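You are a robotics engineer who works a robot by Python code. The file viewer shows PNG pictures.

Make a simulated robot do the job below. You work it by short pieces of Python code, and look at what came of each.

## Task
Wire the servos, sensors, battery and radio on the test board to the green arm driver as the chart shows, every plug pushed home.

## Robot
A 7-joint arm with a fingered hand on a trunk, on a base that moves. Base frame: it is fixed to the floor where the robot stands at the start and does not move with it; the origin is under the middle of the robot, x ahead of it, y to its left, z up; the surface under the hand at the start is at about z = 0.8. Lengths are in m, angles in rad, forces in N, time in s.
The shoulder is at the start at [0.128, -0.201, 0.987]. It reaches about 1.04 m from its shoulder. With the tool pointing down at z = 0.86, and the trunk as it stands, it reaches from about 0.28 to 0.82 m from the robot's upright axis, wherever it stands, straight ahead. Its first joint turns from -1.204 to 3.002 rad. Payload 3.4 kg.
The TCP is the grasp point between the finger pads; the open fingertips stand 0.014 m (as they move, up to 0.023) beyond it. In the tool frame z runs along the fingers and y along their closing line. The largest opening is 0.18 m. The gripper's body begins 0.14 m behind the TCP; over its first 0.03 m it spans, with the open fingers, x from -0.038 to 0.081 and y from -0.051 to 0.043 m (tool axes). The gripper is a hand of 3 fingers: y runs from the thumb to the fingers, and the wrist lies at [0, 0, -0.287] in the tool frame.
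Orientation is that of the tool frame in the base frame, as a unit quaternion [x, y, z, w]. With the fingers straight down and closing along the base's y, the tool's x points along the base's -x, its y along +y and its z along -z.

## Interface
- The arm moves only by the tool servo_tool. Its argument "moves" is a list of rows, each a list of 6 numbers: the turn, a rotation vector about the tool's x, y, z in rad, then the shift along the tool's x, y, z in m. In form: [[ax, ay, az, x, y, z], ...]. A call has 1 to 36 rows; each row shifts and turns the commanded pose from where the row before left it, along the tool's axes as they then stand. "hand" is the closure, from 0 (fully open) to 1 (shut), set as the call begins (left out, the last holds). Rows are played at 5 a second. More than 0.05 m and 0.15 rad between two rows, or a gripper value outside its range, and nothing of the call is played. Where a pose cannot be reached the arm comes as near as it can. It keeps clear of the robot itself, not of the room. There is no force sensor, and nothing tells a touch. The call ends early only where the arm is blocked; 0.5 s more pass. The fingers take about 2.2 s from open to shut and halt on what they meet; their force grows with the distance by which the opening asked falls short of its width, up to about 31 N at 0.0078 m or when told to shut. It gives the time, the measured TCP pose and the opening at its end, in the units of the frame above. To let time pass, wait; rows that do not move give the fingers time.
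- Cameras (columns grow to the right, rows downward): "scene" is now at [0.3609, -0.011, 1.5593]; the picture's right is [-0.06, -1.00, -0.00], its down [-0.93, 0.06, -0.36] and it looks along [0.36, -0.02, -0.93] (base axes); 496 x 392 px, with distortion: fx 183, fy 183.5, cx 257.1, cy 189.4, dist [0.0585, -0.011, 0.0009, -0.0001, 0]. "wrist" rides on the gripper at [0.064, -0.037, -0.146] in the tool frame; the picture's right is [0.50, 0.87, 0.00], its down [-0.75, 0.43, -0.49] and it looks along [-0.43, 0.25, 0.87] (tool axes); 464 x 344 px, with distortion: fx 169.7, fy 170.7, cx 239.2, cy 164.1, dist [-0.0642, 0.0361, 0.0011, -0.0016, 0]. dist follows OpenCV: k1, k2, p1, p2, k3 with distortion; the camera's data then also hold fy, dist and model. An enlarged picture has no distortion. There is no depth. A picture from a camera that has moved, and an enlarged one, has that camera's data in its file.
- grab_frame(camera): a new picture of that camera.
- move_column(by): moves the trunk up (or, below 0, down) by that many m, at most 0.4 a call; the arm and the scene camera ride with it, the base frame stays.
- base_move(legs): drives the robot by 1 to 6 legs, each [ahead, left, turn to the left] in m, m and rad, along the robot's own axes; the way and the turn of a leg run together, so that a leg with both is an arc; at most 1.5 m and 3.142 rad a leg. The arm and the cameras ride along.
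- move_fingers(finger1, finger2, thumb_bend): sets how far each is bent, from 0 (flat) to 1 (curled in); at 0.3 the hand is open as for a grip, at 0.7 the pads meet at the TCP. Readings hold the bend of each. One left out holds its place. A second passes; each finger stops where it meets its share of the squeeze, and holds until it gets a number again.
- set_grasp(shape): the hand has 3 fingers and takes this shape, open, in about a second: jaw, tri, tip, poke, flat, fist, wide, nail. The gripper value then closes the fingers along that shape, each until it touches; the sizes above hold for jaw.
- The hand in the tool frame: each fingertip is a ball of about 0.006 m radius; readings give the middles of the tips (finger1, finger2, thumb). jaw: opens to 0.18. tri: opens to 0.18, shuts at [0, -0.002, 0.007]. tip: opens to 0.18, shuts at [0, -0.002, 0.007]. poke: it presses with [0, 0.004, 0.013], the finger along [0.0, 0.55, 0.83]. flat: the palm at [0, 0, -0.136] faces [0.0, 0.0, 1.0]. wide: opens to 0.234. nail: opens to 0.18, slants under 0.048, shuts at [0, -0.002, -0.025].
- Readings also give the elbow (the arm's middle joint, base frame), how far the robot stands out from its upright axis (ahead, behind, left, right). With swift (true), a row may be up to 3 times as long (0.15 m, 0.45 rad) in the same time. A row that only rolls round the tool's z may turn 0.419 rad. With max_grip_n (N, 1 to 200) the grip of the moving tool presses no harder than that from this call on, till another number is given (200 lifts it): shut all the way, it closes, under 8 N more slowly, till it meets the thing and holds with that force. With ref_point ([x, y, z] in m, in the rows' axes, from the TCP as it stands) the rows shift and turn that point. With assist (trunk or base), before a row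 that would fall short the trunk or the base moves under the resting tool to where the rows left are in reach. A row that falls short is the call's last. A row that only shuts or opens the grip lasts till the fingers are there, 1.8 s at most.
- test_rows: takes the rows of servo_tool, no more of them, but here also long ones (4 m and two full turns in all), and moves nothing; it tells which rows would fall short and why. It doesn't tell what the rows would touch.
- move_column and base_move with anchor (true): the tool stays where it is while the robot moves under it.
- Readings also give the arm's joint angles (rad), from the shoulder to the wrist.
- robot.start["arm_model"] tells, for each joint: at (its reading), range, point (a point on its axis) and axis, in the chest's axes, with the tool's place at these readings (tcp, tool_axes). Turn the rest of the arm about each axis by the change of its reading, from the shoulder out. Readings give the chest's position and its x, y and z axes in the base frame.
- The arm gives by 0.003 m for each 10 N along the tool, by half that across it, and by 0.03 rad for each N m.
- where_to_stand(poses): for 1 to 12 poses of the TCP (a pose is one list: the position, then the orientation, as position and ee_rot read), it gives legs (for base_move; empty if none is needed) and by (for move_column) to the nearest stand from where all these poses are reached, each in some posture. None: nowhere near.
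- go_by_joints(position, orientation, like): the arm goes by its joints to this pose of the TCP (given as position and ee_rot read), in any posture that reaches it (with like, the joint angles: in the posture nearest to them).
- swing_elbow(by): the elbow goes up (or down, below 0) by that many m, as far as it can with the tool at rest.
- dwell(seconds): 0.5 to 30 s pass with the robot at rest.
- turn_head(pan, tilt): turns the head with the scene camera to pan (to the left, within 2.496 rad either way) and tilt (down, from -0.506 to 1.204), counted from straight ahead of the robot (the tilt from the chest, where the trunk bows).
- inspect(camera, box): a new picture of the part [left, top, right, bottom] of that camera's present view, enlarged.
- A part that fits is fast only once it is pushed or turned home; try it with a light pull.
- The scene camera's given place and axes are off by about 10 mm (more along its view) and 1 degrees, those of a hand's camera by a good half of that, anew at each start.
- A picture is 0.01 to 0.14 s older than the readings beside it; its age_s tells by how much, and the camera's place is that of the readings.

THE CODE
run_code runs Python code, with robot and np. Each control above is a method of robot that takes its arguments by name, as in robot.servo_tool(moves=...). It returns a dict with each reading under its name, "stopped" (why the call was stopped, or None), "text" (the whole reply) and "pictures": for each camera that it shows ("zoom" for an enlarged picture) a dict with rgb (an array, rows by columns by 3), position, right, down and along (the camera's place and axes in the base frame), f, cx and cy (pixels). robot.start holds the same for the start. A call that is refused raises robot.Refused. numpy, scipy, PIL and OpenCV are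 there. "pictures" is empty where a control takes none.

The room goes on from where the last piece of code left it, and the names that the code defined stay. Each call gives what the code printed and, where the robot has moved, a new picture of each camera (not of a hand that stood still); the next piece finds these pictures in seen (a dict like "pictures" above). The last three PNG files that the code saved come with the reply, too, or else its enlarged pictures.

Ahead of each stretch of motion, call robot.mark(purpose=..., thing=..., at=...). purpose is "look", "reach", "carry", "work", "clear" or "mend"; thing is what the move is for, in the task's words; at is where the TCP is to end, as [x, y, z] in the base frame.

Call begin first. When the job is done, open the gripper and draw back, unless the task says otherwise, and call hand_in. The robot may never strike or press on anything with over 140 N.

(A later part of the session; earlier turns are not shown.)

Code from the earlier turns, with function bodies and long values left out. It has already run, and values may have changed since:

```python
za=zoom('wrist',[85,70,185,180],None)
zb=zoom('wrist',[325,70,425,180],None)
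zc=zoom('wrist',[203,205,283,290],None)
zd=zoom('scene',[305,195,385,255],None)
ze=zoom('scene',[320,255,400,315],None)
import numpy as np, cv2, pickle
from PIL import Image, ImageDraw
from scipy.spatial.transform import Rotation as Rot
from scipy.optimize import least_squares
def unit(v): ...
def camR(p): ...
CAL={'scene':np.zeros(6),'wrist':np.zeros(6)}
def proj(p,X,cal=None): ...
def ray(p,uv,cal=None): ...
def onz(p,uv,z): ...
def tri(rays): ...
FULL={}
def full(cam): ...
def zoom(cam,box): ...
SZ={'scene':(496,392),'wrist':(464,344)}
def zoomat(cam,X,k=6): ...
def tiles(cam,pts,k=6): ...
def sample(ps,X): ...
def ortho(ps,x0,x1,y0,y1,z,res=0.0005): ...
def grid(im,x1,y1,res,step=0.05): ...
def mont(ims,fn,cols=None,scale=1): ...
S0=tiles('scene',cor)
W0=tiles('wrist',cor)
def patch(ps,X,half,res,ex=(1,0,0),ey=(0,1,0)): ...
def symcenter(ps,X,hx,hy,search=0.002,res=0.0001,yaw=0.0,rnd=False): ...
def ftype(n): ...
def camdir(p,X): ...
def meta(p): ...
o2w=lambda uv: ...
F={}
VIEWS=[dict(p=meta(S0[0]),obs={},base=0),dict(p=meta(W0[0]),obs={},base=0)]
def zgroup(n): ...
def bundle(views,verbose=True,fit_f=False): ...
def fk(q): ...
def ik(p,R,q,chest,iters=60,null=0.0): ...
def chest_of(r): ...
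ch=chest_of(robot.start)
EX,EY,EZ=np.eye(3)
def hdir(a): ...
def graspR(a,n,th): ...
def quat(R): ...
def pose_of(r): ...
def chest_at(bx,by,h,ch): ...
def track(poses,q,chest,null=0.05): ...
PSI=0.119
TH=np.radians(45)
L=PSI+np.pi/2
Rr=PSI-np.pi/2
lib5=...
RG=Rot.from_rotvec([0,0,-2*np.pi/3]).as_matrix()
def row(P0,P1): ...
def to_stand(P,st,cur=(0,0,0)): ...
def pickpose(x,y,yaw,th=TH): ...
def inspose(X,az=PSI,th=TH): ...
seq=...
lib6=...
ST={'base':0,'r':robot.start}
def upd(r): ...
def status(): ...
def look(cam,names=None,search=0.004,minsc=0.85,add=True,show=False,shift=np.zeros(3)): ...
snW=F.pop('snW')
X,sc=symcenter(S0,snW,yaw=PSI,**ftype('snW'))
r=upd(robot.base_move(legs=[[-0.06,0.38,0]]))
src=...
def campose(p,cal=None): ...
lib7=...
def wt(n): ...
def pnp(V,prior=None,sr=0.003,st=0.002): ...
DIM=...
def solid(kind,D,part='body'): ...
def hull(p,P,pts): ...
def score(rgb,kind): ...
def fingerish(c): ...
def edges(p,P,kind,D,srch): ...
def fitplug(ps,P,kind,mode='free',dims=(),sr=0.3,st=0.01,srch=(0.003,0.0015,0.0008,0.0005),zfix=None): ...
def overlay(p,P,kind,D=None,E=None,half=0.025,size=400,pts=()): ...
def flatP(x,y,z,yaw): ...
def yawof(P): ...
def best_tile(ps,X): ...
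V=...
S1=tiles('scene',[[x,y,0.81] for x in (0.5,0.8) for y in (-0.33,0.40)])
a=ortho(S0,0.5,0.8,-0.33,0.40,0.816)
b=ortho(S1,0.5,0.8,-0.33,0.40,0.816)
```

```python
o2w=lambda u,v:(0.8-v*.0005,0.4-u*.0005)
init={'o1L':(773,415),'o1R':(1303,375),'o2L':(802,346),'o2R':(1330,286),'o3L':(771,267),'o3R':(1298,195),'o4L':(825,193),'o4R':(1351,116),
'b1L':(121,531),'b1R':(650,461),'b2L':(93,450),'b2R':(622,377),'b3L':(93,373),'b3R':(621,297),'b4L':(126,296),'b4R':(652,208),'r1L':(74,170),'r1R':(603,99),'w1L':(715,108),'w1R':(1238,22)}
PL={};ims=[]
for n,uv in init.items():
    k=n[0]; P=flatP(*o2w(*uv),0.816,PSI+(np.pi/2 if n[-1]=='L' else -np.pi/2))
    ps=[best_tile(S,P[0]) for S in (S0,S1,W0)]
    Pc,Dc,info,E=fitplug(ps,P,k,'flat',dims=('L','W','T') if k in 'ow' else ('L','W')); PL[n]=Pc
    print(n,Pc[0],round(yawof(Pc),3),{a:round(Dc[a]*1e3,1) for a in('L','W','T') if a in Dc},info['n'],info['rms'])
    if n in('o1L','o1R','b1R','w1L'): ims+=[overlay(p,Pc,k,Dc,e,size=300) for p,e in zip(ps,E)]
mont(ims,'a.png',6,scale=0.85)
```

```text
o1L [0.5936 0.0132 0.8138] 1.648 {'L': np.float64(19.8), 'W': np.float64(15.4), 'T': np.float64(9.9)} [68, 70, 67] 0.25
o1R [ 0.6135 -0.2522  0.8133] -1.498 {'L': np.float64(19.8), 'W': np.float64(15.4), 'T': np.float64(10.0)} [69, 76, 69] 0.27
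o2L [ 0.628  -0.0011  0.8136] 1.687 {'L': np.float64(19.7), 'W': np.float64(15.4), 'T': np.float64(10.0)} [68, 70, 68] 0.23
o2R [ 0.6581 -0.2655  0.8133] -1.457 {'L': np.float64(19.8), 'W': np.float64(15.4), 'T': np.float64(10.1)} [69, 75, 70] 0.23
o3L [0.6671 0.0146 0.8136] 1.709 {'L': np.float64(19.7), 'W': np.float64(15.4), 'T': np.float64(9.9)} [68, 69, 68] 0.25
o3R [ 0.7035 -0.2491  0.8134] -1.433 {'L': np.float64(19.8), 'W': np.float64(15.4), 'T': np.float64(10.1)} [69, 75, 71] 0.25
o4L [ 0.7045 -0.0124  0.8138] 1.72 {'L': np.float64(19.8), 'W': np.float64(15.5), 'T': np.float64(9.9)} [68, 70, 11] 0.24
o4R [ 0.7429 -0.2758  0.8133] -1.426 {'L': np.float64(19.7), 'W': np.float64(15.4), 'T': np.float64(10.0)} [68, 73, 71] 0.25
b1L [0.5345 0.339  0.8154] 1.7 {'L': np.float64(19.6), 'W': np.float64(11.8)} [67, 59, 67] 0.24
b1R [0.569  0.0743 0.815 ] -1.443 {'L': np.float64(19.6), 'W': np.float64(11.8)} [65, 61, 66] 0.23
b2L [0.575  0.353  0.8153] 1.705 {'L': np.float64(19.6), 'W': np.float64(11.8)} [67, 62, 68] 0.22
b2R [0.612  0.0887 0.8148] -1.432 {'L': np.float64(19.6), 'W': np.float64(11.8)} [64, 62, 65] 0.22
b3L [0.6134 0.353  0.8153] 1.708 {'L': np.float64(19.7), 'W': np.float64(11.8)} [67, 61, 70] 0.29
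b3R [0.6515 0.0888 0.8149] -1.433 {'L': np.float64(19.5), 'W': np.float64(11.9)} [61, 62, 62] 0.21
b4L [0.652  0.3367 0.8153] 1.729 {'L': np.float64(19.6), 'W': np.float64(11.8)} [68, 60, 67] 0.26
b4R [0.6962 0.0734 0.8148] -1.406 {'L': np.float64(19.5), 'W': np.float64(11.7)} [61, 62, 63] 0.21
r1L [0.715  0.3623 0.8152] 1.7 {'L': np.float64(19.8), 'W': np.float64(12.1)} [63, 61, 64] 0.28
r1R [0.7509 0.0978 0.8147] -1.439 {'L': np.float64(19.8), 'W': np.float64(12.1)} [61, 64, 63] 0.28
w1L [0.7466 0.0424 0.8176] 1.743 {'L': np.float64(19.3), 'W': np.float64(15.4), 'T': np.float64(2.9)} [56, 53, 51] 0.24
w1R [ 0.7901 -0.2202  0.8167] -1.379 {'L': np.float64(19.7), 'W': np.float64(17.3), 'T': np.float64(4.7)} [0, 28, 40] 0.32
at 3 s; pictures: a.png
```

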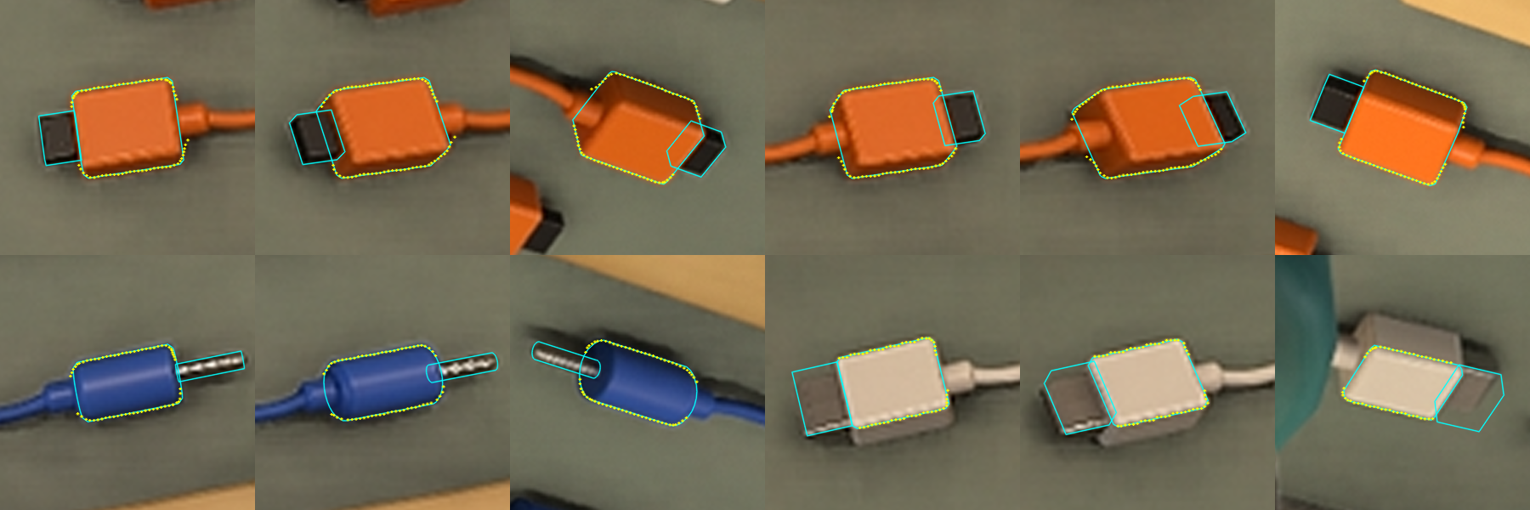

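```python
lib8=r'''
from scipy.interpolate import CubicSpline, PchipInterpolator
from scipy.spatial.transform import Slerp
def mul(A,B): return A[0]+A[1]@B[0],A[1]@B[1]
def inv(A): return -A[1].T@A[0],A[1].T
def between(A,B,s): return A[0]+s*(B[0]-A[0]),A[1]@Rot.from_rotvec(s*Rot.from_matrix(A[1].T@B[1]).as_rotvec()).as_matrix()
def path(Ps,v=0.035,w=0.12,smooth=2,vend=None):
    # poses along a polyline with rounded corners, eased in and out
    ds=[max(np.linalg.norm(b[0]-a[0])/v,Rot.from_matrix(a[1].T@b[1]).magnitude()/w,1e-6) for a,b in zip(Ps[:-1],Ps[1:])]
    S=np.r_[0,np.cumsum(ds)]; tot=S[-1]
    if tot<=1: return [Ps[-1]]
    n=int(np.ceil(tot+1.5)); sp=np.ones(n)
    for i,k in enumerate((0.45,0.8)):
        if n>2*i+2: sp[i]=k
    for i,k in enumerate((0.35,0.7)):
        if n>2*i+2: sp[-1-i]=k
    while tot/sp.sum()>1: sp=np.insert(sp,len(sp)//2,1.)
    ss=np.cumsum(sp)/sp.sum()*tot
    def at(s):
        s=np.clip(s,0,tot); i=min(np.searchsorted(S,s,'right')-1,len(ds)-1); return between(Ps[i],Ps[i+1],(s-S[i])/ds[i])
    out=[]
    for s in ss:
        h=min(smooth*.5,s,tot-s); Q=[at(s+h*k) for k in(-1,-.5,0,.5,1)]
        out.append((np.mean([q[0] for q in Q],0),Rot.from_matrix([q[1] for q in Q]).mean().as_matrix()))
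    return out
def play(seq,test=False,**kw):
    Ps=[ST['cmd']]+list(seq); rows=[[float(x) for x in row(a,b)] for a,b in zip(Ps[:-1],Ps[1:])]
    if test: return robot.test_rows(moves=rows)['text'].split('\n')[0]
    r=upd(robot.servo_tool(moves=rows,**kw)); ST['cmd']=Ps[-1]; M=pose_of(r)
    e=M[0]-ST['cmd'][0]; a=Rot.from_matrix(M[1]@ST['cmd'][1].T).as_rotvec()
    ST['err']=(e,a); TIPS.append((r['bend'],r['fingertips'],r['finger_gap'],r['shape']))
    if ST.get('v',1): print('rows',len(rows),'t',r['clock'],'read-cmd mm',(e*1e3).round(1),'mrad',(a*1e3).round(0),'gap',r['finger_gap'],'bend',r['bend'],'elbow z',r['elbow'][2])
    if r.get('stopped') or np.linalg.norm(e)>0.012: print(r['text'])
    return r
TIPS=[]
'''
exec(lib8); open('lib.py','a').write(lib8)
DIM['o'].update(L=0.0198,W=0.0154,T=0.010); DIM['b'].update(L=0.0196,W=0.0118,tl=0.0135); DIM['r'].update(L=0.0198,W=0.0121)
ST['cmd']=pose_of(ST['r'])
P=PL['o1L']; Rg=graspR(P[1][:,0],EZ,TH)@RG
pre=(P[0]-Rg[:,2]*0.05+[0,0,0.04],Rg); A=ST['cmd']
print(play(path([A,pre]),test=True))
r=play(path([A,between(A,pre,0.4)]),hand=0.4); print(r['text'])
look('wrist'); look('scene');
```

```text
every row is in reach
rows 6 t 4.7 read-cmd mm [0.1 0.4 0. ] mrad [-2. -2.  1.] gap 0.1068 bend [0.46, 0.46, 0.46] elbow z 1.2402
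clock: 4.7
position: [0.4269, 0.0716, 0.9901]
ee_rot: [0.18, 0.971, 0.136, -0.086]
finger_gap: 0.1068
shape: jaw
bend: [0.46, 0.46, 0.46]
fingertips: [[0.0523, 0.03, 0.0064], [-0.0527, 0.0307, 0.0069], [-0.0001, -0.0609, 0.0073]]
joint angles: [0.333, 2.283, 0.119, 1.705, -0.546, 1.595, 2.117]
elbow: [0.1119, -0.1097, 1.2402]
joints allow a turn about the tool's z of: [1.047, -5.411]
trunk travel left (down, up): [-0.1, 0.442]
robot x, y, heading: [-0.0601, 0.3809, 0.004]
stands out: [0.581, 0.269, 0.252, 0.575]
chest position: [0.0532, 0.3729, 0.9931]
chest axes: [[0.9298, 0.0078, -0.3679], [-0.0062, 1.0, 0.0055], [0.3679, -0.0028, 0.9298]]
head pan, tilt: [-0.063, 1.201]
wrist 17 dev median [ 2.14 -2.31] spread [0.11 0.11]
scene 21 dev median [0.14 0.02] spread [0.07 0.06]
at 5 s; pictures: scene, wrist, 191_zoom.png, 192_zoom.png, 193_zoom.png
```

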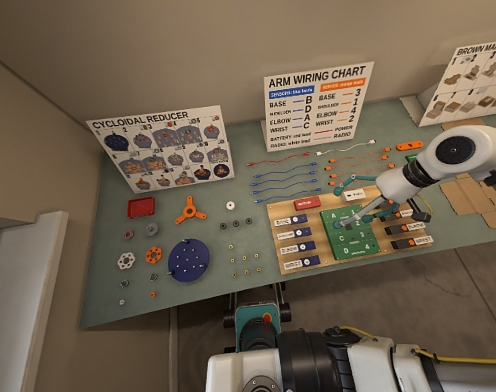

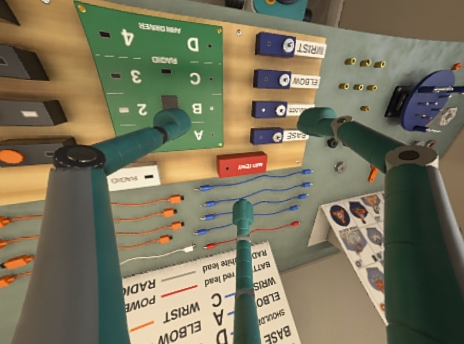

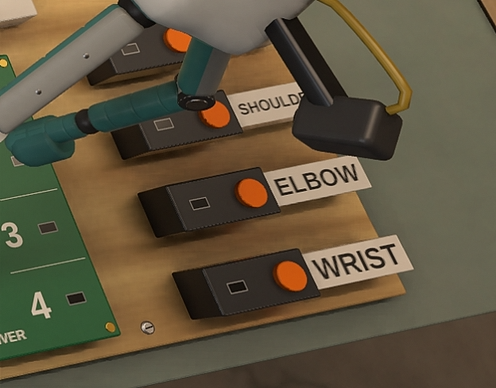

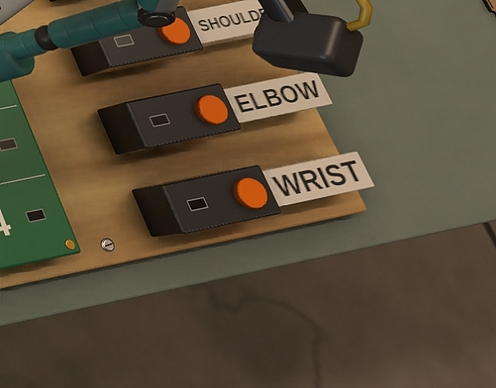

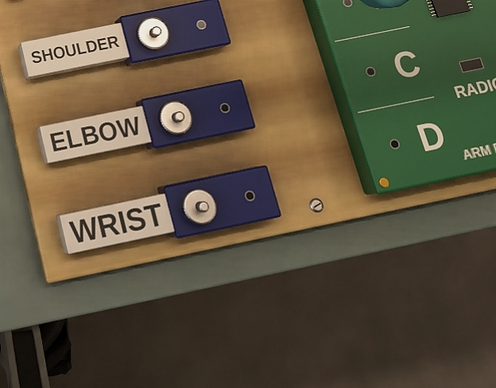

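```python
r=play(path([ST['cmd'],between(A,pre,0.75)]),hand=0.7); print(r['fingertips']); look('wrist')
r=play(path([ST['cmd'],pre]),hand=0.84); print(r['fingertips']); look('wrist'); look('scene')
bundle(VIEWS)
T=pose_of(r)
z1=zoomat('wrist',T[0],4); z2=zoomat('scene',T[0]-0.03*T[1][:,2],6)
mont([z1['rgb'],z2['rgb']],'a.png',2,scale=1.6)
```

```text
rows 6 t 7.2 read-cmd mm [-1.5  2.8  2.2] mrad [ 4. -4.  2.] gap 0.0539 bend [0.58, 0.58, 0.58] elbow z 1.1916
[[0.029, 0.017, 0.0077], [-0.0288, 0.0164, 0.008], [-0.0006, -0.0329, 0.0072]]
rows 5 t 8.7 read-cmd mm [-1.5  2.5  2.9] mrad [-2.  2.  3.] gap 0.0294 bend [0.64, 0.64, 0.63] elbow z 1.1423
[[0.0171, 0.0114, 0.0067], [-0.0169, 0.0101, 0.0061], [0.0001, -0.0199, 0.0062]]
scene 26 dev median [0.17 0.12] spread [0.07 0.08]
cal {'scene': array([0.0067, 0.0172, 0.0133, 0.0013, 0.0054, 0.0005]), 'wrist': array([-0.0049,  0.0025,  0.0029, -0.0026, -0.0032,  0.0012])} sd [1.6735 1.8818 3.1299 3.1111 3.0233 4.1788 1.4018 1.9992 2.9612 2.3424 2.5251 4.2399]
{'bat': np.float64(0.8441), 'disc': np.float64(0.8508), 'drv': np.float64(0.8399), 'g': np.float64(0.8399), 'rad': np.float64(0.84), 'scr': np.float64(0.8178), 'sn': np.float64(0.838), 'sv': np.float64(0.8478)} B [[-0.4147  0.1873  0.136 ]]
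('scene', 31, 0.039, array([-0.4,  0.4, -0. ,  0.1,  0.1,  0. ]))
('wrist', 30, 0.041, array([ 0.1, -0.6,  0.5, -0.4,  0.4,  0.1]))
('scene', 17, 0.031, array([ 0.2, -0. ,  0.1,  0. ,  0. , -0.1]))
('wrist', 23, 0.04, array([-0.2,  0.5,  0.1, -0.1, -0.2,  0.1]))
('wrist', 17, 0.031, array([-0.3,  0.4, -0.4,  0.4, -0.3, -0.1]))
('scene', 21, 0.042, array([ 0.2,  0. ,  0.2, -0. , -0. ,  0.1]))
('scene', 26, 0.05, array([ 0.2, -0. ,  0. , -0. , -0. , -0.1]))
at 9 s; pictures: scene, wrist, a.png
```

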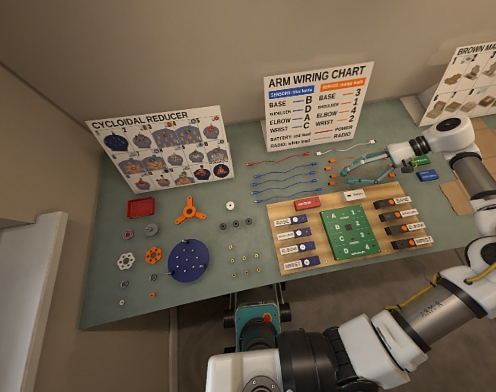

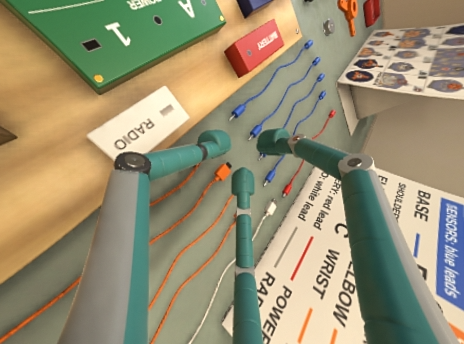

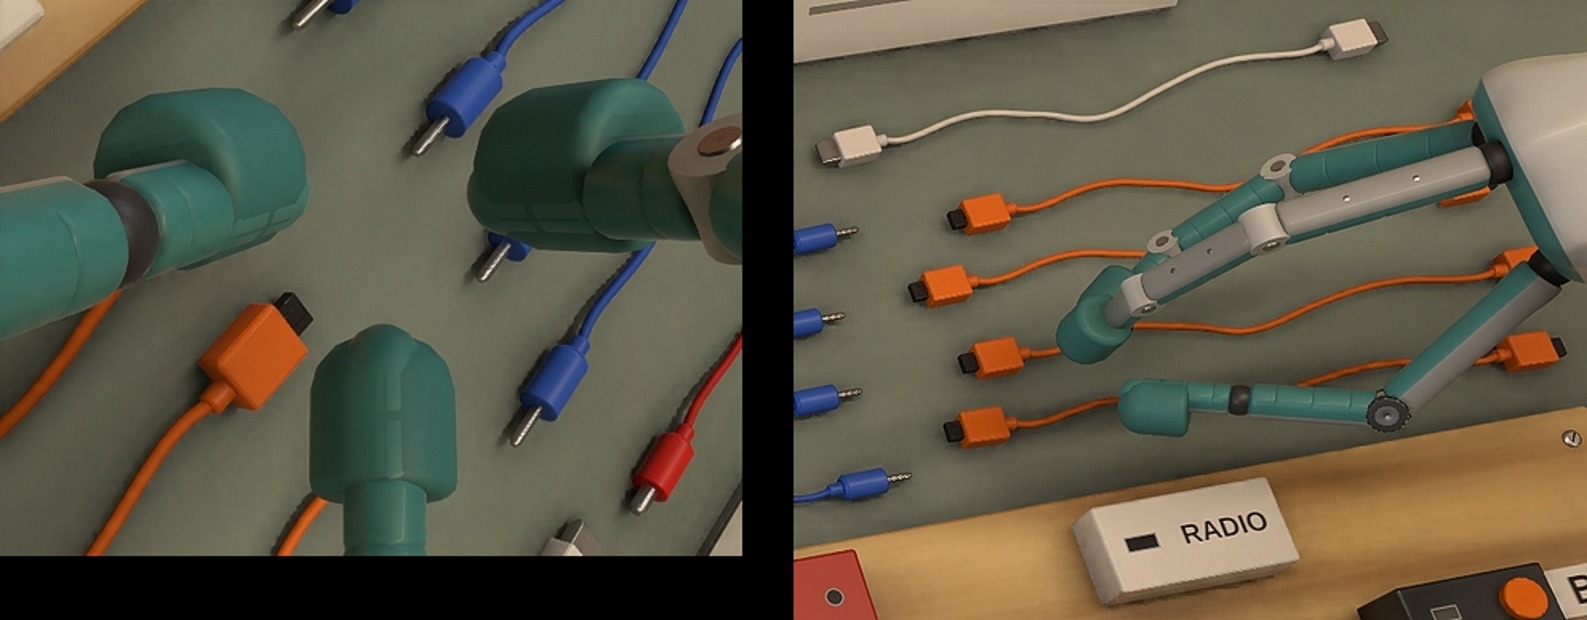

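```python
V=look('wrist',search=0.009,show=True,minsc=0.8,add=False); print(V['dev'])
tips=np.array(r['fingertips'])@T[1].T+T[0]
ims=[]
for cam in('wrist','scene'):
    for X in tips:
        z=zoomat(cam,X-0.008*T[1][:,2],6); im=np.ascontiguousarray(z['rgb']).copy(); R,t=campose(z)
        if cam=='scene':
            c=proj(z,X); k=3; M=np.array([[k,0,232-k*c[0]],[0,k,172-k*c[1]]]); im=cv2.warpAffine(im,M,(464,344),flags=cv2.INTER_CUBIC); c=np.array([232,172])
        else: c=proj(z,X);k=1
        cv2.circle(im,tuple(np.round(c).astype(int)),int(k*0.006*z['f']/((X-t)@R[:,2])),(255,0,255),1); ims.append(im)
mont(ims,'a.png',3)
```

```text
wrist 5 dev median [ 1.57 -1.98] spread [0.14 0.36]
{'dP': array([ 1.5064, -1.9837]), 'd1': array([ 1.5089, -2.3276]), 'bat': array([ 1.805 , -1.6593]), 'g1': array([ 1.5683, -1.4021]), 'g2': array([ 1.808 , -2.3145])}
at 9 s; pictures: l.png, a.png
```

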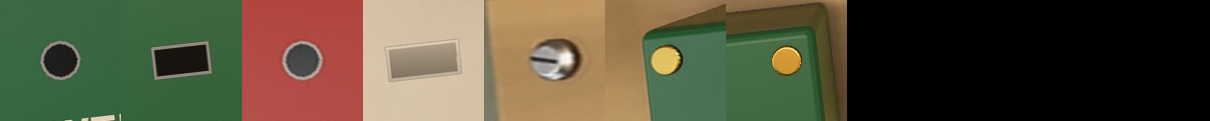

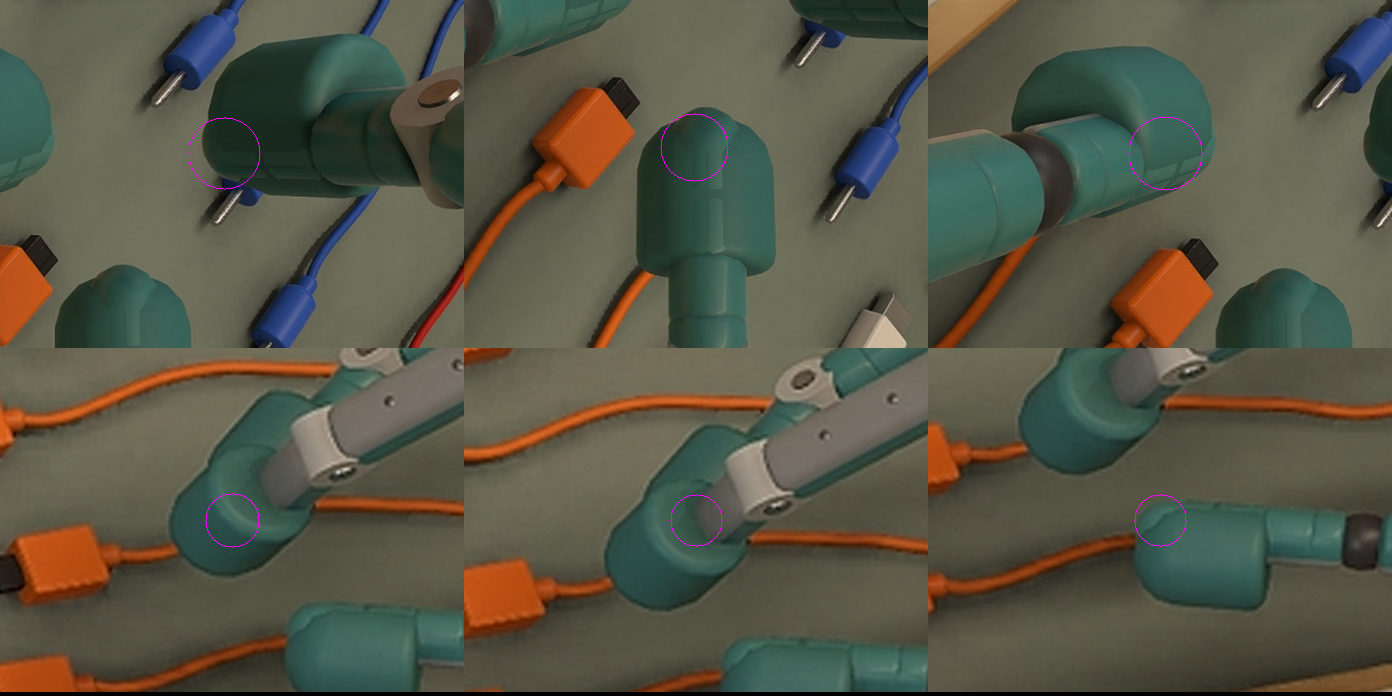

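```python
TW0=pose_of(robot.start); pw=robot.start['pictures']['wrist']
HE0=mul(inv(TW0),(np.array(pw['position']),camR(pw))); print(HE0)
NUB=[]
for X,Xt,uv in zip(tips,r['fingertips'],[(237,150),(242,140),(252,150)]):
    z=zoomat('wrist',X-0.008*T[1][:,2],6); NUB.append((HE0[1].T@(np.array(Xt)-HE0[0]),np.array([(uv[0]-z['cx'])/z['f'],(uv[1]-z['cy'])/z['f']])))
src=open('lib.py').read()
src=src.replace("""        return reps if rep else np.concatenate(out)""","""        for Xc,ob in NUB:
            Y=(Xc-x[9:12])@Rot.from_rotvec(x[6:9]).as_matrix(); out.append((Y[:2]/Y[2]-ob)*Y[2]/0.0005)
        return reps if rep else np.concatenate(out)""")
a=src.index("def bundle");b=src.index("AM=robot"); exec(src[a:b]); open('lib.py','w').write(src)
lib9=r'''
def look(cam,add=True,show=False,minsc=0.85,nmax=14,quiet=False):
    p=full(cam); W,H=SZ[cam]; R,t=campose(p); cand=[]
    for n in F:
        X=F[n]
        if n.startswith('scr') or n in DONE or (X-t)@R[:,2]<0.03 or np.abs(camdir(p,X)).max()>1.5: continue
        u,v=proj(p,X); d=np.linalg.norm(X-t)
        if not(10<u<W-10 and 10<v<H-10) or (t[2]-X[2])/d<0.25: continue
        cand.append((wt(n)>1,d,n))
    obs={};dev={};ims=[];Z={};first=[]
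    for _,d,n in sorted(cand):
        if cam=='scene':
            z=[q for q in Z.values() if min(*proj(q,F[n]),*(np.array(q['rgb'].shape[1::-1])-proj(q,F[n])))>35]
            Z[n]=z[0] if z else zoomat(cam,F[n],6)
        else: Z[n]=zoomat(cam,F[n],min(6,d/0.035))
        if len(first)<5:
            Y,sc=symcenter([Z[n]],F[n],yaw=PSI,search=0.006,res=0.00015,**ftype(n))
            if Y is not None and sc>0.85: first.append(Y-F[n])
    sh=np.median(first,0) if first else np.zeros(3)
    for n,z in Z.items():
        Y,sc=symcenter([z],F[n]+sh,yaw=PSI,search=0.0015,**ftype(n))
        if Y is None: continue
        if show: ims.append(patch([z],Y,0.012,0.0002)[0])
        if sc>=minsc: obs[n]=camdir(p,Y); dev[n]=(Y-F[n])[:2]*1e3
    V=dict(p=meta(p),obs=obs,base=ST['base'],dev=dev,T=pose_of(ST['r']))
    p['Rt']=pnp(V); V['Rt']=p['Rt']
    if not quiet: print(cam,len(obs),'feat; pnp rms',round(V.get('rms',0),2),'d',(V.get('d',np.zeros(6))*1e3).round(1))
    if show and ims: mont(ims,'l.png',10)
    if add and len(obs)>=4: VIEWS.append(V)
    return V
DONE=set()
def HE(): c=CAL['wrist']; return mul(HE0,(c[3:],Rot.from_rotvec(c[:3]).as_matrix()))
def toolpose():
    R,t=campose(FULL['wrist']); return mul((t,R),inv(HE()))
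'''
exec(lib9); open('lib.py','a').write(lib9)
look('wrist'); z0=F['d1'].copy(); bundle(VIEWS); dz=F['d1']-z0; print(dz)
for ps,V in ((S0,VIEWS[0]),(W0,VIEWS[1]),(S1,VIEWS[2])):
    Rt=pnp(V)
    for p in ps: p['Rt']=Rt
def refit_all():
    for n in PL:
        if n[0]=='w': continue
        P=PL[n]; P=(np.r_[P[0][:2],F['d1'][2]-0.0293],P[1]); PL[n]=fitplug([best_tile(S,P[0]) for S in (S0,S1,W0)],P,n[0],'flat')[0]
refit_all()
look('wrist',add=False);look('scene',add=False); Tm=toolpose(); print('tool vision-reading',(Tm[0]-T[0])*1e3)
P=PL['o1L']; ps=[zoomat('wrist',P[0],5),zoomat('scene',P[0],6)]
Pc,Dc,info,E=fitplug(ps,P,'o','flat'); print(P[0],Pc[0],yawof(Pc),info)
Pw,Dw,info,Ew=fitplug(ps[:1],P,'o','flat'); print(Pw[0],info)
mont([overlay(p,Pc,'o',Dc,e) for p,e in zip(ps,E)],'a.png')
```

```text
(array([ 0.0644, -0.0367, -0.1466]), array([[ 0.5007, -0.7538, -0.4255],
       [ 0.8656,  0.4361,  0.246 ],
       [ 0.0001, -0.4915,  0.8709]]))
wrist 3 feat; pnp rms 0.33 d [ 0.1  1.4  0.5 -2.1  2.3 -1.1]
cal {'scene': array([ 0.0067,  0.0173,  0.0132,  0.0039,  0.0052, -0.0003]), 'wrist': array([-0.0049,  0.0024,  0.0028, -0.0048, -0.0036, -0.0003])} sd [1.6718 1.8581 3.022  1.7623 1.5707 2.5886 1.3916 1.9511 2.8507 0.4335 0.3866 2.1925]
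{'bat': np.float64(0.845), 'disc': np.float64(0.8518), 'drv': np.float64(0.8409), 'g': np.float64(0.8408), 'rad': np.float64(0.8409), 'scr': np.float64(0.8187), 'sn': np.float64(0.8389), 'sv': np.float64(0.8487)} B [[-0.2903  0.1745  0.1624]]
('scene', 31, 0.039, array([-0.3,  0.4, -0. ,  0. ,  0.1,  0. ]))
('wrist', 30, 0.041, array([ 0.2, -0.6,  0.5, -0.3,  0.2,  0.2]))
('scene', 17, 0.031, array([ 0.2, -0. ,  0.1,  0. ,  0. , -0.1]))
('wrist', 23, 0.04, array([-0.1,  0.6,  0.2,  0. , -0.6,  0.2]))
('wrist', 17, 0.03, array([-0.5,  0.4, -0.4,  0.5,  0.3, -0.3]))
('scene', 21, 0.042, array([ 0.1,  0.1,  0.2, -0. , -0. ,  0.1]))
('scene', 26, 0.05, array([ 0.1, -0. ,  0.1,  0. ,  0. , -0.1]))
[-0.0001 -0.0026  0.0009]
wrist 3 feat; pnp rms 0.2 d [ 0.   1.5  0.5 -0.2  1.7  0. ]
scene 26 feat; pnp rms 0.21 d [-0.2  0.4 -0.2 -0.1  0.5 -0.1]
tool vision-reading [-0.8637  3.0305 -0.5713]
[0.5921 0.0077 0.8115] [0.591  0.0089 0.8143] 1.6499697010989847 {'n': [0, 70], 'rms': 0.21, 'sd': array([ 3.  ,  3.  , 11.37,  1.44,  1.75,  3.63])}
[0.5921 0.0077 0.8115] {'n': [0], 'rms': None, 'sd': array([  3.,   3., 300.,  10.,  10.,  10.])}
at 9 s; pictures: a.png
```

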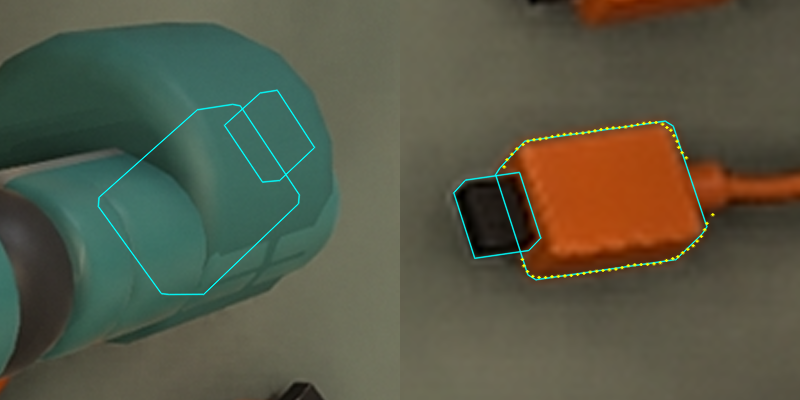

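```python
lib10=r'''
def pnp(V,prior=None,sr=0.004,st=0.0025):
    R0,t0=prior or campose(V['p'],CAL[V['p']['cam']])
    ex=V.get('extra',[])
    if not V['obs'] and not ex: return R0,t0
    P=np.array([F[n] for n in V['obs']]+[e[0] for e in ex]);ob=np.array(list(V['obs'].values())+[e[1] for e in ex]);w=np.array([wt(n) for n in V['obs']]+[e[2] for e in ex])
    def f(d):
        Y=(P-t0-d[3:])@(R0@Rot.from_rotvec(d[:3]).as_matrix()); e=Y[:,:2]/Y[:,2:]-ob
        return np.r_[(e/(np.hypot(0.0002,0.00005/Y[:,2])*w)[:,None]).ravel(),d[:3]/sr,d[3:]/st]
    s=least_squares(f,np.zeros(6),loss='soft_l1',f_scale=2.,x_scale=1e-3); d=s.x
    V['rms']=float(np.sqrt((f(d)[:-6]**2).mean())); V['d']=d; V['sd']=np.sqrt(np.diag(np.linalg.inv(s.jac.T@s.jac)))
    return R0@Rot.from_rotvec(d[:3]).as_matrix(),t0+d[3:]
def locate(plugs=True,quiet=False,nmax=6):
    V=look('wrist',add=False,quiet=True); p=FULL['wrist']; R,t=campose(p); V['extra']=[]; used=[]
    if plugs:
        for n in sorted(PL,key=lambda n:np.linalg.norm(PL[n][0]-t)):
            P=PL[n]; d=np.linalg.norm(P[0]-t)
            if n[0]=='w' or d>0.36 or (P[0]-t)@R[:,2]<0.05 or np.abs(camdir(p,P[0])).max()>1.3: continue
            u,v=proj(p,P[0])
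            if not(20<u<444 and 20<v<324): continue
            z=zoomat('wrist',P[0],min(6,d/0.035)); Pc,Dc,info,E=fitplug([z],P,n[0],sr=0.01,st=0.003)
            if info['n'][0]>=45 and info['rms']<0.8: V['extra'].append((P[0],camdir(z,Pc[0]),2.5)); used.append(n)
            if len(used)>=nmax: break
        p['Rt']=pnp(V)
    Tm=toolpose(); Tr=pose_of(ST['r']); ST['tool']=Tm; ST['V']=V
    if not quiet: print('locate',len(V['obs']),used,'rms',round(V.get('rms',0),2),'sd',(V.get('sd',np.zeros(6))[3:]*1e3).round(2),'vis-read mm',((Tm[0]-Tr[0])*1e3).round(1),'mrad',(Rot.from_matrix(Tm[1]@Tr[1].T).as_rotvec()*1e3).round(0))
    return Tm
def tipsw(T=None):
    T=T or ST['tool']; return np.array(ST['r']['fingertips'])@T[1].T+T[0]
def view(cam,X,half=0.03,size=480,circ=(),plug=None,E=None):
    R,t=campose(FULL[cam]); d=(X-t)@R[:,2]; k=float(np.clip(SZ[cam][1]/(2.1*half/d*FULL[cam]['f']),1,6)); p=zoomat(cam,X,k)
    ppm=p['f']/d; c=proj(p,X); k=size/(2*half*ppm)
    M=np.array([[k,0,size/2-k*c[0]],[0,k,size/2-k*c[1]]]); im=cv2.warpAffine(np.ascontiguousarray(p['rgb']),M,(size,size),flags=cv2.INTER_CUBIC)
    T=lambda uv:np.round((np.atleast_2d(uv)@M[:,:2].T+M[:,2])*16).astype(np.int32)
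    for Y,rad in circ:
        e1=unit(np.cross(Y-t,R[:,0]));e2=unit(np.cross(Y-t,e1)); an=np.arange(24)*np.pi/12
        cv2.polylines(im,[T(proj(p,Y+rad*(np.cos(an)[:,None]*e1+np.sin(an)[:,None]*e2)))],True,(255,0,255),1,cv2.LINE_AA,4)
    for P,kind in (plug or []):
        for part in('body','tip'): cv2.polylines(im,[T(hull(p,P,solid(kind,DIM[kind],part))[0])],True,(0,255,255),1,cv2.LINE_AA,4)
    return im
'''
exec(lib10); open('lib.py','a').write(lib10)
Tm=locate(); tw=tipsw()
mont([view('scene',tw[2],0.02,500,[(X,0.006) for X in tw]),view('scene',tw[0],0.02,500,[(X,0.006) for X in tw]),view('wrist',tw.mean(0),0.03,500,[(X,0.006) for X in tw])],'a.png')
print(tw,PL['o1L'][0])
```

```text
locate 3 ['o2L', 'b1R', 'b2R', 'b4R', 'r1R'] rms 0.78 sd [0.29 0.27 0.31] vis-read mm [-0.9  3.1 -0.4] mrad [ 0. -2. -1.]
[[ 0.5937  0.0028  0.9013]
 [ 0.6113 -0.0176  0.8805]
 [ 0.5769 -0.0205  0.8802]] [0.5921 0.0077 0.8115]
at 9 s; pictures: a.png
```

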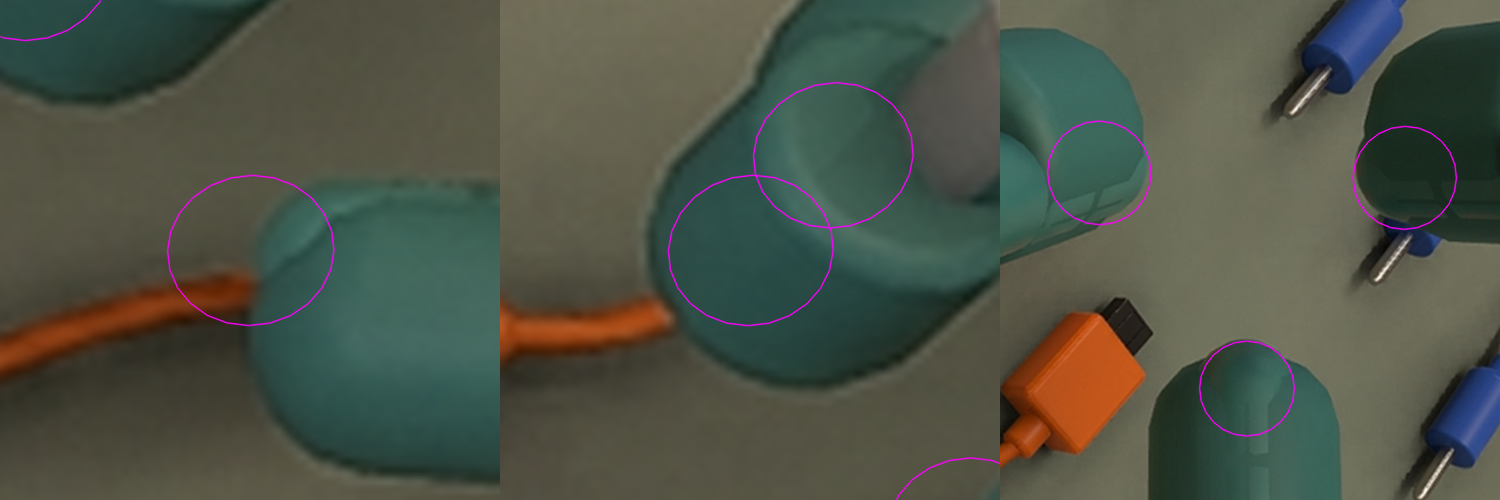

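```python
RAD=[hdir(np.pi/6),hdir(5*np.pi/6),hdir(-np.pi/2)]
def bulb(tip,i,phi,B):
    Rb,off,s0,s1,rf,rn=B; rr=RAD[i]; ax=np.cos(phi)*EZ-np.sin(phi)*rr; bk=np.cos(phi)*rr+np.sin(phi)*EZ; lt=np.cross(ax,bk)
    an=np.arange(32)*np.pi/16; ring=np.cos(an)[:,None]*bk+np.sin(an)[:,None]*lt
    prof=[(s0,Rb)]+[(s1-rf+rf*np.sin(a),Rb-rf+rf*np.cos(a)) for a in np.linspace(0,np.pi/2,7)]
    P=[tip+off*bk+s*ax+r*ring for s,r in prof]+[tip+rn*np.sin(a)*ax+rn*np.cos(a)*ring for a in np.linspace(0,1.5,7)]
    return np.concatenate(P)
def teal(rgb):
    f=cv2.GaussianBlur(rgb.astype(np.float32),(0,0),0.7); r,g,b=f[...,0],f[...,1],f[...,2]; s=r+g+b+15
    return np.clip(np.minimum(((b-r)/s+0.02)/0.10,((g-b)/s+0.08)/0.06),0,1)
for p in (za,zb,zc): p['cam']='wrist'; p['Rt']=W0[0]['Rt']
for p in (zd,ze): p['cam']='scene'; p['Rt']=S0[0]['Rt']
tips0=np.array(robot.start['fingertips']); tips1=np.array(ST['r']['fingertips'])
wc=[(W0[0]['Rt'][1],W0[0]['Rt'][0]),(FULL['wrist']['Rt'][1],FULL['wrist']['Rt'][0])]
obsB=[(za,0,2),(zb,0,0),(zc,0,1),(zd,0,1),(ze,0,0)]+[(zoomat('wrist',tw[i],6),1,i) for i in range(3)]+[(zoomat('scene',tw[i],6),1,i) for i in (0,2)]
for p,_,_ in obsB: p['teal']=teal(p['rgb'])
c0=CAL['wrist'].copy()
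x=np.r_[c0[:3],c0[3:5],0.007,0.0113,0.0055,-0.019,0.005,0.008,0.006,0.0,0.55,np.zeros(18)]; xp=x.copy()
sp=np.r_[[.007]*3,.005,.005,.01,[.002]*5,.0005,.3,.3,[.0004]*18]
def model(x,st,i):
    he=mul(HE0,(x[3:6],Rot.from_rotvec(x[:3]).as_matrix())); Tt=mul(wc[st],inv(he))
    return bulb((tips0,tips1)[st][i]+x[14:].reshape(2,3,3)[st,i],i,x[12+st],x[6:12])@Tt[1].T+Tt[0]
def bedges(p,V,srch):
    uv=proj(p,V); idx=cv2.convexHull(uv.astype(np.float32),returnPoints=False)[:,0]; uv=uv[idx]; cen=uv.mean(0); R,t=campose(p); ppm=p['f']/((V[0]-t)@R[:,2]); k=max(2,srch*ppm); ts=np.arange(-k,k,.25); out=[]; acc=0
    for a in range(len(uv)):
        b=(a+1)%len(uv)
        if idx[a]<32 and idx[b]<32: continue
        d=uv[b]-uv[a];ln=np.linalg.norm(d);nr=np.array([d[1],-d[0]])/(ln+1e-9); nr*=np.sign(nr@(uv[a]-cen)); acc+=ln/ppm/0.001; n=int(acc); acc-=n
        for s in (np.arange(n)+.5)/max(n,1):
            c=uv[a]+s*d; q=(c+ts[:,None]*nr).astype(np.float32); pr=cv2.remap(p['teal'],q[None,:,0],q[None,:,1],cv2.INTER_LINEAR)[0]
            cr=np.where((pr[:-1]>=.5)&(pr[1:]<.5))[0]
            if len(cr): j=min(cr,key=lambda j:abs(ts[j])); out.append((idx[a],idx[b],s,c+nr*(ts[j]+.125),nr,ppm))
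    return out
for srch in (0.005,0.004,0.003,0.002,0.001,0.0008):
    E=[bedges(p,model(x,st,i),srch) for p,st,i in obsB]; A=[[np.array(c) for c in zip(*e)] for e in E]
    def f(x):
        o=[]
        for (p,st,i),a in zip(obsB,A):
            if not a: continue
            V=model(x,st,i); X=V[a[0]]*(1-a[2][:,None])+V[a[1]]*a[2][:,None]; o.append(((proj(p,X)-a[3])*a[4]).sum(1)/a[5]/0.0003)
        return np.concatenate(o+[(x-xp)/sp])
    sol=least_squares(f,x,loss='soft_l1',x_scale=sp); x=sol.x
print(x[:14]*1e3,x[14:].reshape(6,3)*1e3,np.median(abs(f(x))),[len(e) for e in E]); print(np.sqrt(np.diag(np.linalg.inv(sol.jac.T@sol.jac)))[:6]*1e3)
ims=[]
for (p,st,i),e in zip(obsB,E):
    V=model(x,st,i); uv=proj(p,V); c=uv.mean(0); k=230/np.ptp(uv,axis=0).max(); M=np.array([[k,0,150-k*c[0]],[0,k,150-k*c[1]]]); im=cv2.warpAffine(np.ascontiguousarray(p['rgb']),M,(300,300),flags=cv2.INTER_CUBIC)
    h=cv2.convexHull((uv@M[:,:2].T+M[:,2]).astype(np.float32)); cv2.polylines(im,[h.round().astype(np.int32)],True,(255,0,255),1)
    for q in e: cv2.circle(im,tuple((q[3]@M[:,:2].T+M[:,2]).round().astype(int)),1,(255,255,0),-1)
    ims.append(im)
mont(ims,'a.png',5); xb=x.copy()
```

```text
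[  -4.5808   11.0759    5.1147   -7.083    -2.8148    7.384    11.222     6.0351  -20.0938    4.8644    8.8954    4.9255 -195.2772  526.1214] [[ 0.4611  0.5952 -0.0446]
 [-0.0588  0.3068 -0.7603]
 [ 0.0084 -0.0513  0.0814]
 [ 0.1673 -1.1087  0.2961]
 [-0.2198 -0.7399  0.418 ]
 [-0.2359  0.251  -0.2409]] 0.4580825721210319 [37, 32, 44, 38, 37, 36, 39, 45, 52, 68]
[4.9098 4.5172 2.8237 0.8632 0.7984 0.3755]
at 9 s; pictures: a.png
```

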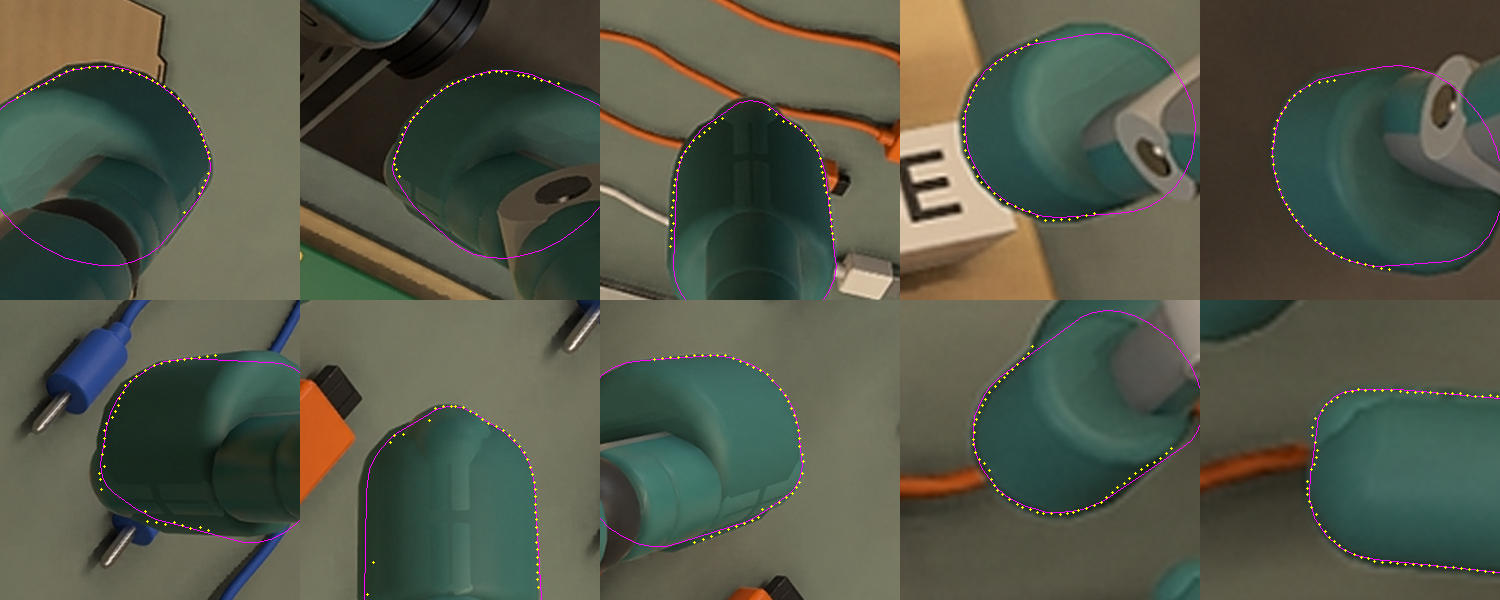

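```python
def bedges(p,V,srch):
    uv=proj(p,V); idx=cv2.convexHull(uv.astype(np.float32),returnPoints=False)[:,0]; uv=uv[idx]; cen=uv.mean(0); R,t=campose(p); ppm=p['f']/((V[0]-t)@R[:,2]); k=max(3,srch*ppm); ts=np.arange(-k,k,.25); out=[]; acc=0
    img=cv2.GaussianBlur(p['rgb'].astype(np.float32),(0,0),0.8)
    for a in range(len(uv)):
        b=(a+1)%len(uv)
        if idx[a]<32 and idx[b]<32: continue
        d=uv[b]-uv[a];ln=np.linalg.norm(d);nr=np.array([d[1],-d[0]])/(ln+1e-9); nr*=np.sign(nr@(uv[a]-cen)); acc+=ln/ppm/0.001; n=int(acc); acc-=n
        for s in (np.arange(n)+.5)/max(n,1):
            c=uv[a]+s*d; q=(c+ts[:,None]*nr).astype(np.float32); pr=cv2.remap(img,q[None,:,0],q[None,:,1],cv2.INTER_CUBIC)[0][:,0]
            g=pr[4:]-pr[:-4]; j=g.argmax()
            if g[j]>9 and 0<j<len(g)-1 and pr[j+4]>50: out.append((idx[a],idx[b],s,c+nr*ts[j+2],nr,ppm))
    return out
sp[:3]=0.003
for srch in (0.0018,0.0012,0.001,0.0008):
    E=[bedges(p,model(x,st,i),srch) for p,st,i in obsB]; A=[[np.array(c) for c in zip(*e)] for e in E]
    sol=least_squares(f,x,loss='soft_l1',x_scale=sp); x=sol.x
print(x[:14]*1e3,x[14:].reshape(6,3)*1e3,np.median(abs(f(x))),[len(e) for e in E]); xb=x.copy()
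he=mul(HE0,(x[3:6],Rot.from_rotvec(x[:3]).as_matrix())); tip_c=he[1].T@(np.array([0,0,0.007])-he[0]); print(tip_c)
NUB3=(HE0[1].T@(np.array([0,0,0.007])-HE0[0]),tip_c)
src=open('lib.py').read()
a=src.index("        for Xc,ob in NUB:"); b=src.index("        return reps if rep")
src=src[:a]+"        out.append(((NUB3[0]-x[9:12])@Rot.from_rotvec(x[6:9]).as_matrix()-NUB3[1])/0.0002)\n"+src[b:]
a=src.index("def bundle");b=src.index("AM=robot"); exec(src[a:b]); open('lib.py','w').write(src)
z0=F['d1'].copy(); bundle(VIEWS); print(F['d1']-z0)
for ps,V in ((S0,VIEWS[0]),(W0,VIEWS[1]),(S1,VIEWS[2])):
    Rt=pnp(V)
    for p in ps: p['Rt']=Rt
sh=F['d1']-z0
for n in PL: PL[n]=(PL[n][0]+sh,PL[n][1])
refit_all(); look('scene',add=False); Tm=locate(); tw=tipsw()
mont([view('scene',tw[2],0.02,400,[(X,0.006) for X in tw]),view('wrist',tw.mean(0),0.03,400,[(X,0.006) for X in tw])],'a.png')
print(tw,{n:PL[n][0] for n in('o1L','o1R','o4R','b1L','b4R')}); print(F['dA']-F['dD'],np.linalg.norm(F['dA']-F['dD'])/3,np.linalg.norm(F['svB']-F['svW'])/3)
```

```text
[  -6.6945    5.7049    4.0653   -5.7962   -3.3742    7.4745   11.7742    5.836   -18.7765    5.5505    9.64      5.5171 -129.789   529.6342] [[ 0.3699  0.3805 -0.206 ]
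 [ 0.1163  0.2274 -0.8615]
 [ 0.1155  0.1353  0.0987]
 [ 0.024  -0.9925  0.6963]
 [-0.301  -0.8758  0.2537]
 [-0.3732  0.1469 -0.1154]] 0.38983083286958947 [43, 20, 57, 47, 16, 33, 64, 47, 54, 60]
[ 0.0044 -0.0087  0.1627]
cal {'scene': array([0.0068, 0.0171, 0.0129, 0.0017, 0.0041, 0.007 ]), 'wrist': array([-0.0049,  0.0025,  0.0025, -0.0052, -0.0031,  0.0075])} sd [1.6713 1.868  3.0621 1.6211 1.5709 1.6482 1.3932 1.9686 2.9032 0.365  0.3021 0.2006]
{'bat': np.float64(0.8384), 'disc': np.float64(0.8452), 'drv': np.float64(0.8343), 'g': np.float64(0.8343), 'rad': np.float64(0.8343), 'scr': np.float64(0.8121), 'sn': np.float64(0.8324), 'sv': np.float64(0.8422)} B [[-0.2754  0.1387  0.1632]]
('scene', 31, 0.039, array([-0.2,  0.4, -0. ,  0.1,  0.1,  0.1]))
('wrist', 30, 0.041, array([ 0.2, -0.5,  0.5, -0.2,  0.1,  0.2]))
('scene', 17, 0.031, array([ 0.2, -0. ,  0.1,  0. ,  0. , -0.1]))
('wrist', 23, 0.041, array([-0.1,  0.6,  0.2,  0.2, -0.7,  0.1]))
('wrist', 17, 0.03, array([-0.5,  0.4, -0.5,  0.3,  0.5, -0.4]))
('scene', 21, 0.042, array([ 0.1,  0. ,  0.2, -0. , -0. ,  0.1]))
('scene', 26, 0.05, array([ 0.1, -0. ,  0.1, -0. ,  0. , -0.1]))
[ 0.0039  0.0019 -0.0066]
scene 25 feat; pnp rms 0.2 d [-0.4  0.3 -0.2  0.   0.4 -0.1]
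locate 3 ['o2L', 'b1R', 'b2R', 'b4R', 'r1R'] rms 0.67 sd [0.29 0.27 0.31] vis-read mm [-0.3  2.  -0.6] mrad [ 1. -1. -1.]
[[ 0.5943  0.0017  0.9011]
 [ 0.6119 -0.0187  0.8803]
 [ 0.5775 -0.0216  0.88  ]] {'o1L': array([0.596 , 0.0097, 0.8049]), 'o1R': array([ 0.6159, -0.256 ,  0.8045]), 'o4R': array([ 0.7456, -0.2797,  0.8045]), 'b1L': array([0.5368, 0.3359, 0.8064]), 'b4R': array([0.6988, 0.0701, 0.8059])}
[0.1314 0.0149 0.    ] 0.04407777221675092 0.05207857894855598
at 9 s; pictures: a.png
```

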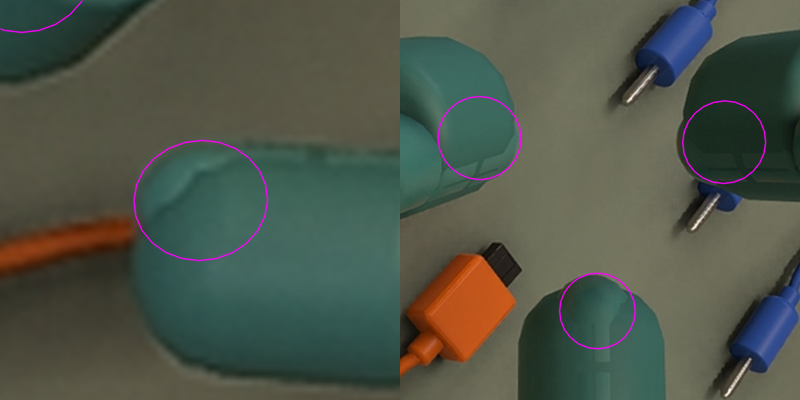

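```python
z2['Rt']=FULL['scene']['Rt']
def onplane(uv,i):
    t,d=ray(z2,((uv[0]-793.6)/1.6,uv[1]/1.6)); Ti=inv(Tm); t=Ti[0]+Ti[1]@t; d=Ti[1]@d; nrm=np.cross(RAD[i],EZ); X=t-d*(t@nrm)/(d@nrm); return np.array([X@RAD[i],X[2]]),round(abs(d@nrm),2)
print('thumb',[onplane(uv,2) for uv in[(1240,400),(1388,413),(1548,268)]])
print('f1',[onplane(uv,0) for uv in[(1137,296),(1263,228),(1497,162)]])
print('f2',[onplane(uv,1) for uv in[(1165,250),(1281,175),(1478,137)]])
pf=FULL['wrist']
for nm,i,uvs in(('thumb',2,[(198,152),(133,163)]),('f1',0,[(294,141),(357,164)])):
    for uv in uvs:
        t,d=ray(pf,uv); Ti=inv(Tm); t=Ti[0]+Ti[1]@t; d=Ti[1]@d; nrm=np.cross(RAD[i],EZ); nrm*=np.sign(t@nrm); X=t-d*(t@nrm-0.007)/(d@nrm); print(nm,X@RAD[i],X[2])
Image.new('RGB',(8,8)).save('a.png')
```

```text
thumb [(array([ 0.039 , -0.0284]), np.float64(0.96)), (array([ 0.0644, -0.073 ]), np.float64(0.96)), (array([ 0.0328, -0.14  ]), np.float64(0.97))]
f1 [(array([ 0.0478, -0.0211]), np.float64(0.34)), (array([ 0.0622, -0.0721]), np.float64(0.35)), (array([ 0.0315, -0.1423]), np.float64(0.34))]
f2 [(array([ 0.0472, -0.0216]), np.float64(0.61)), (array([ 0.0623, -0.0708]), np.float64(0.61)), (array([ 0.0347, -0.1377]), np.float64(0.63))]
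thumb 0.03981112372423961 -0.04026323372395367
thumb 0.06287793830306382 -0.07497305254265767
f1 0.04390710865227568 -0.026719177096244107
f1 0.06020968882648746 -0.07384582913168991
at 9 s; pictures: a.png
```

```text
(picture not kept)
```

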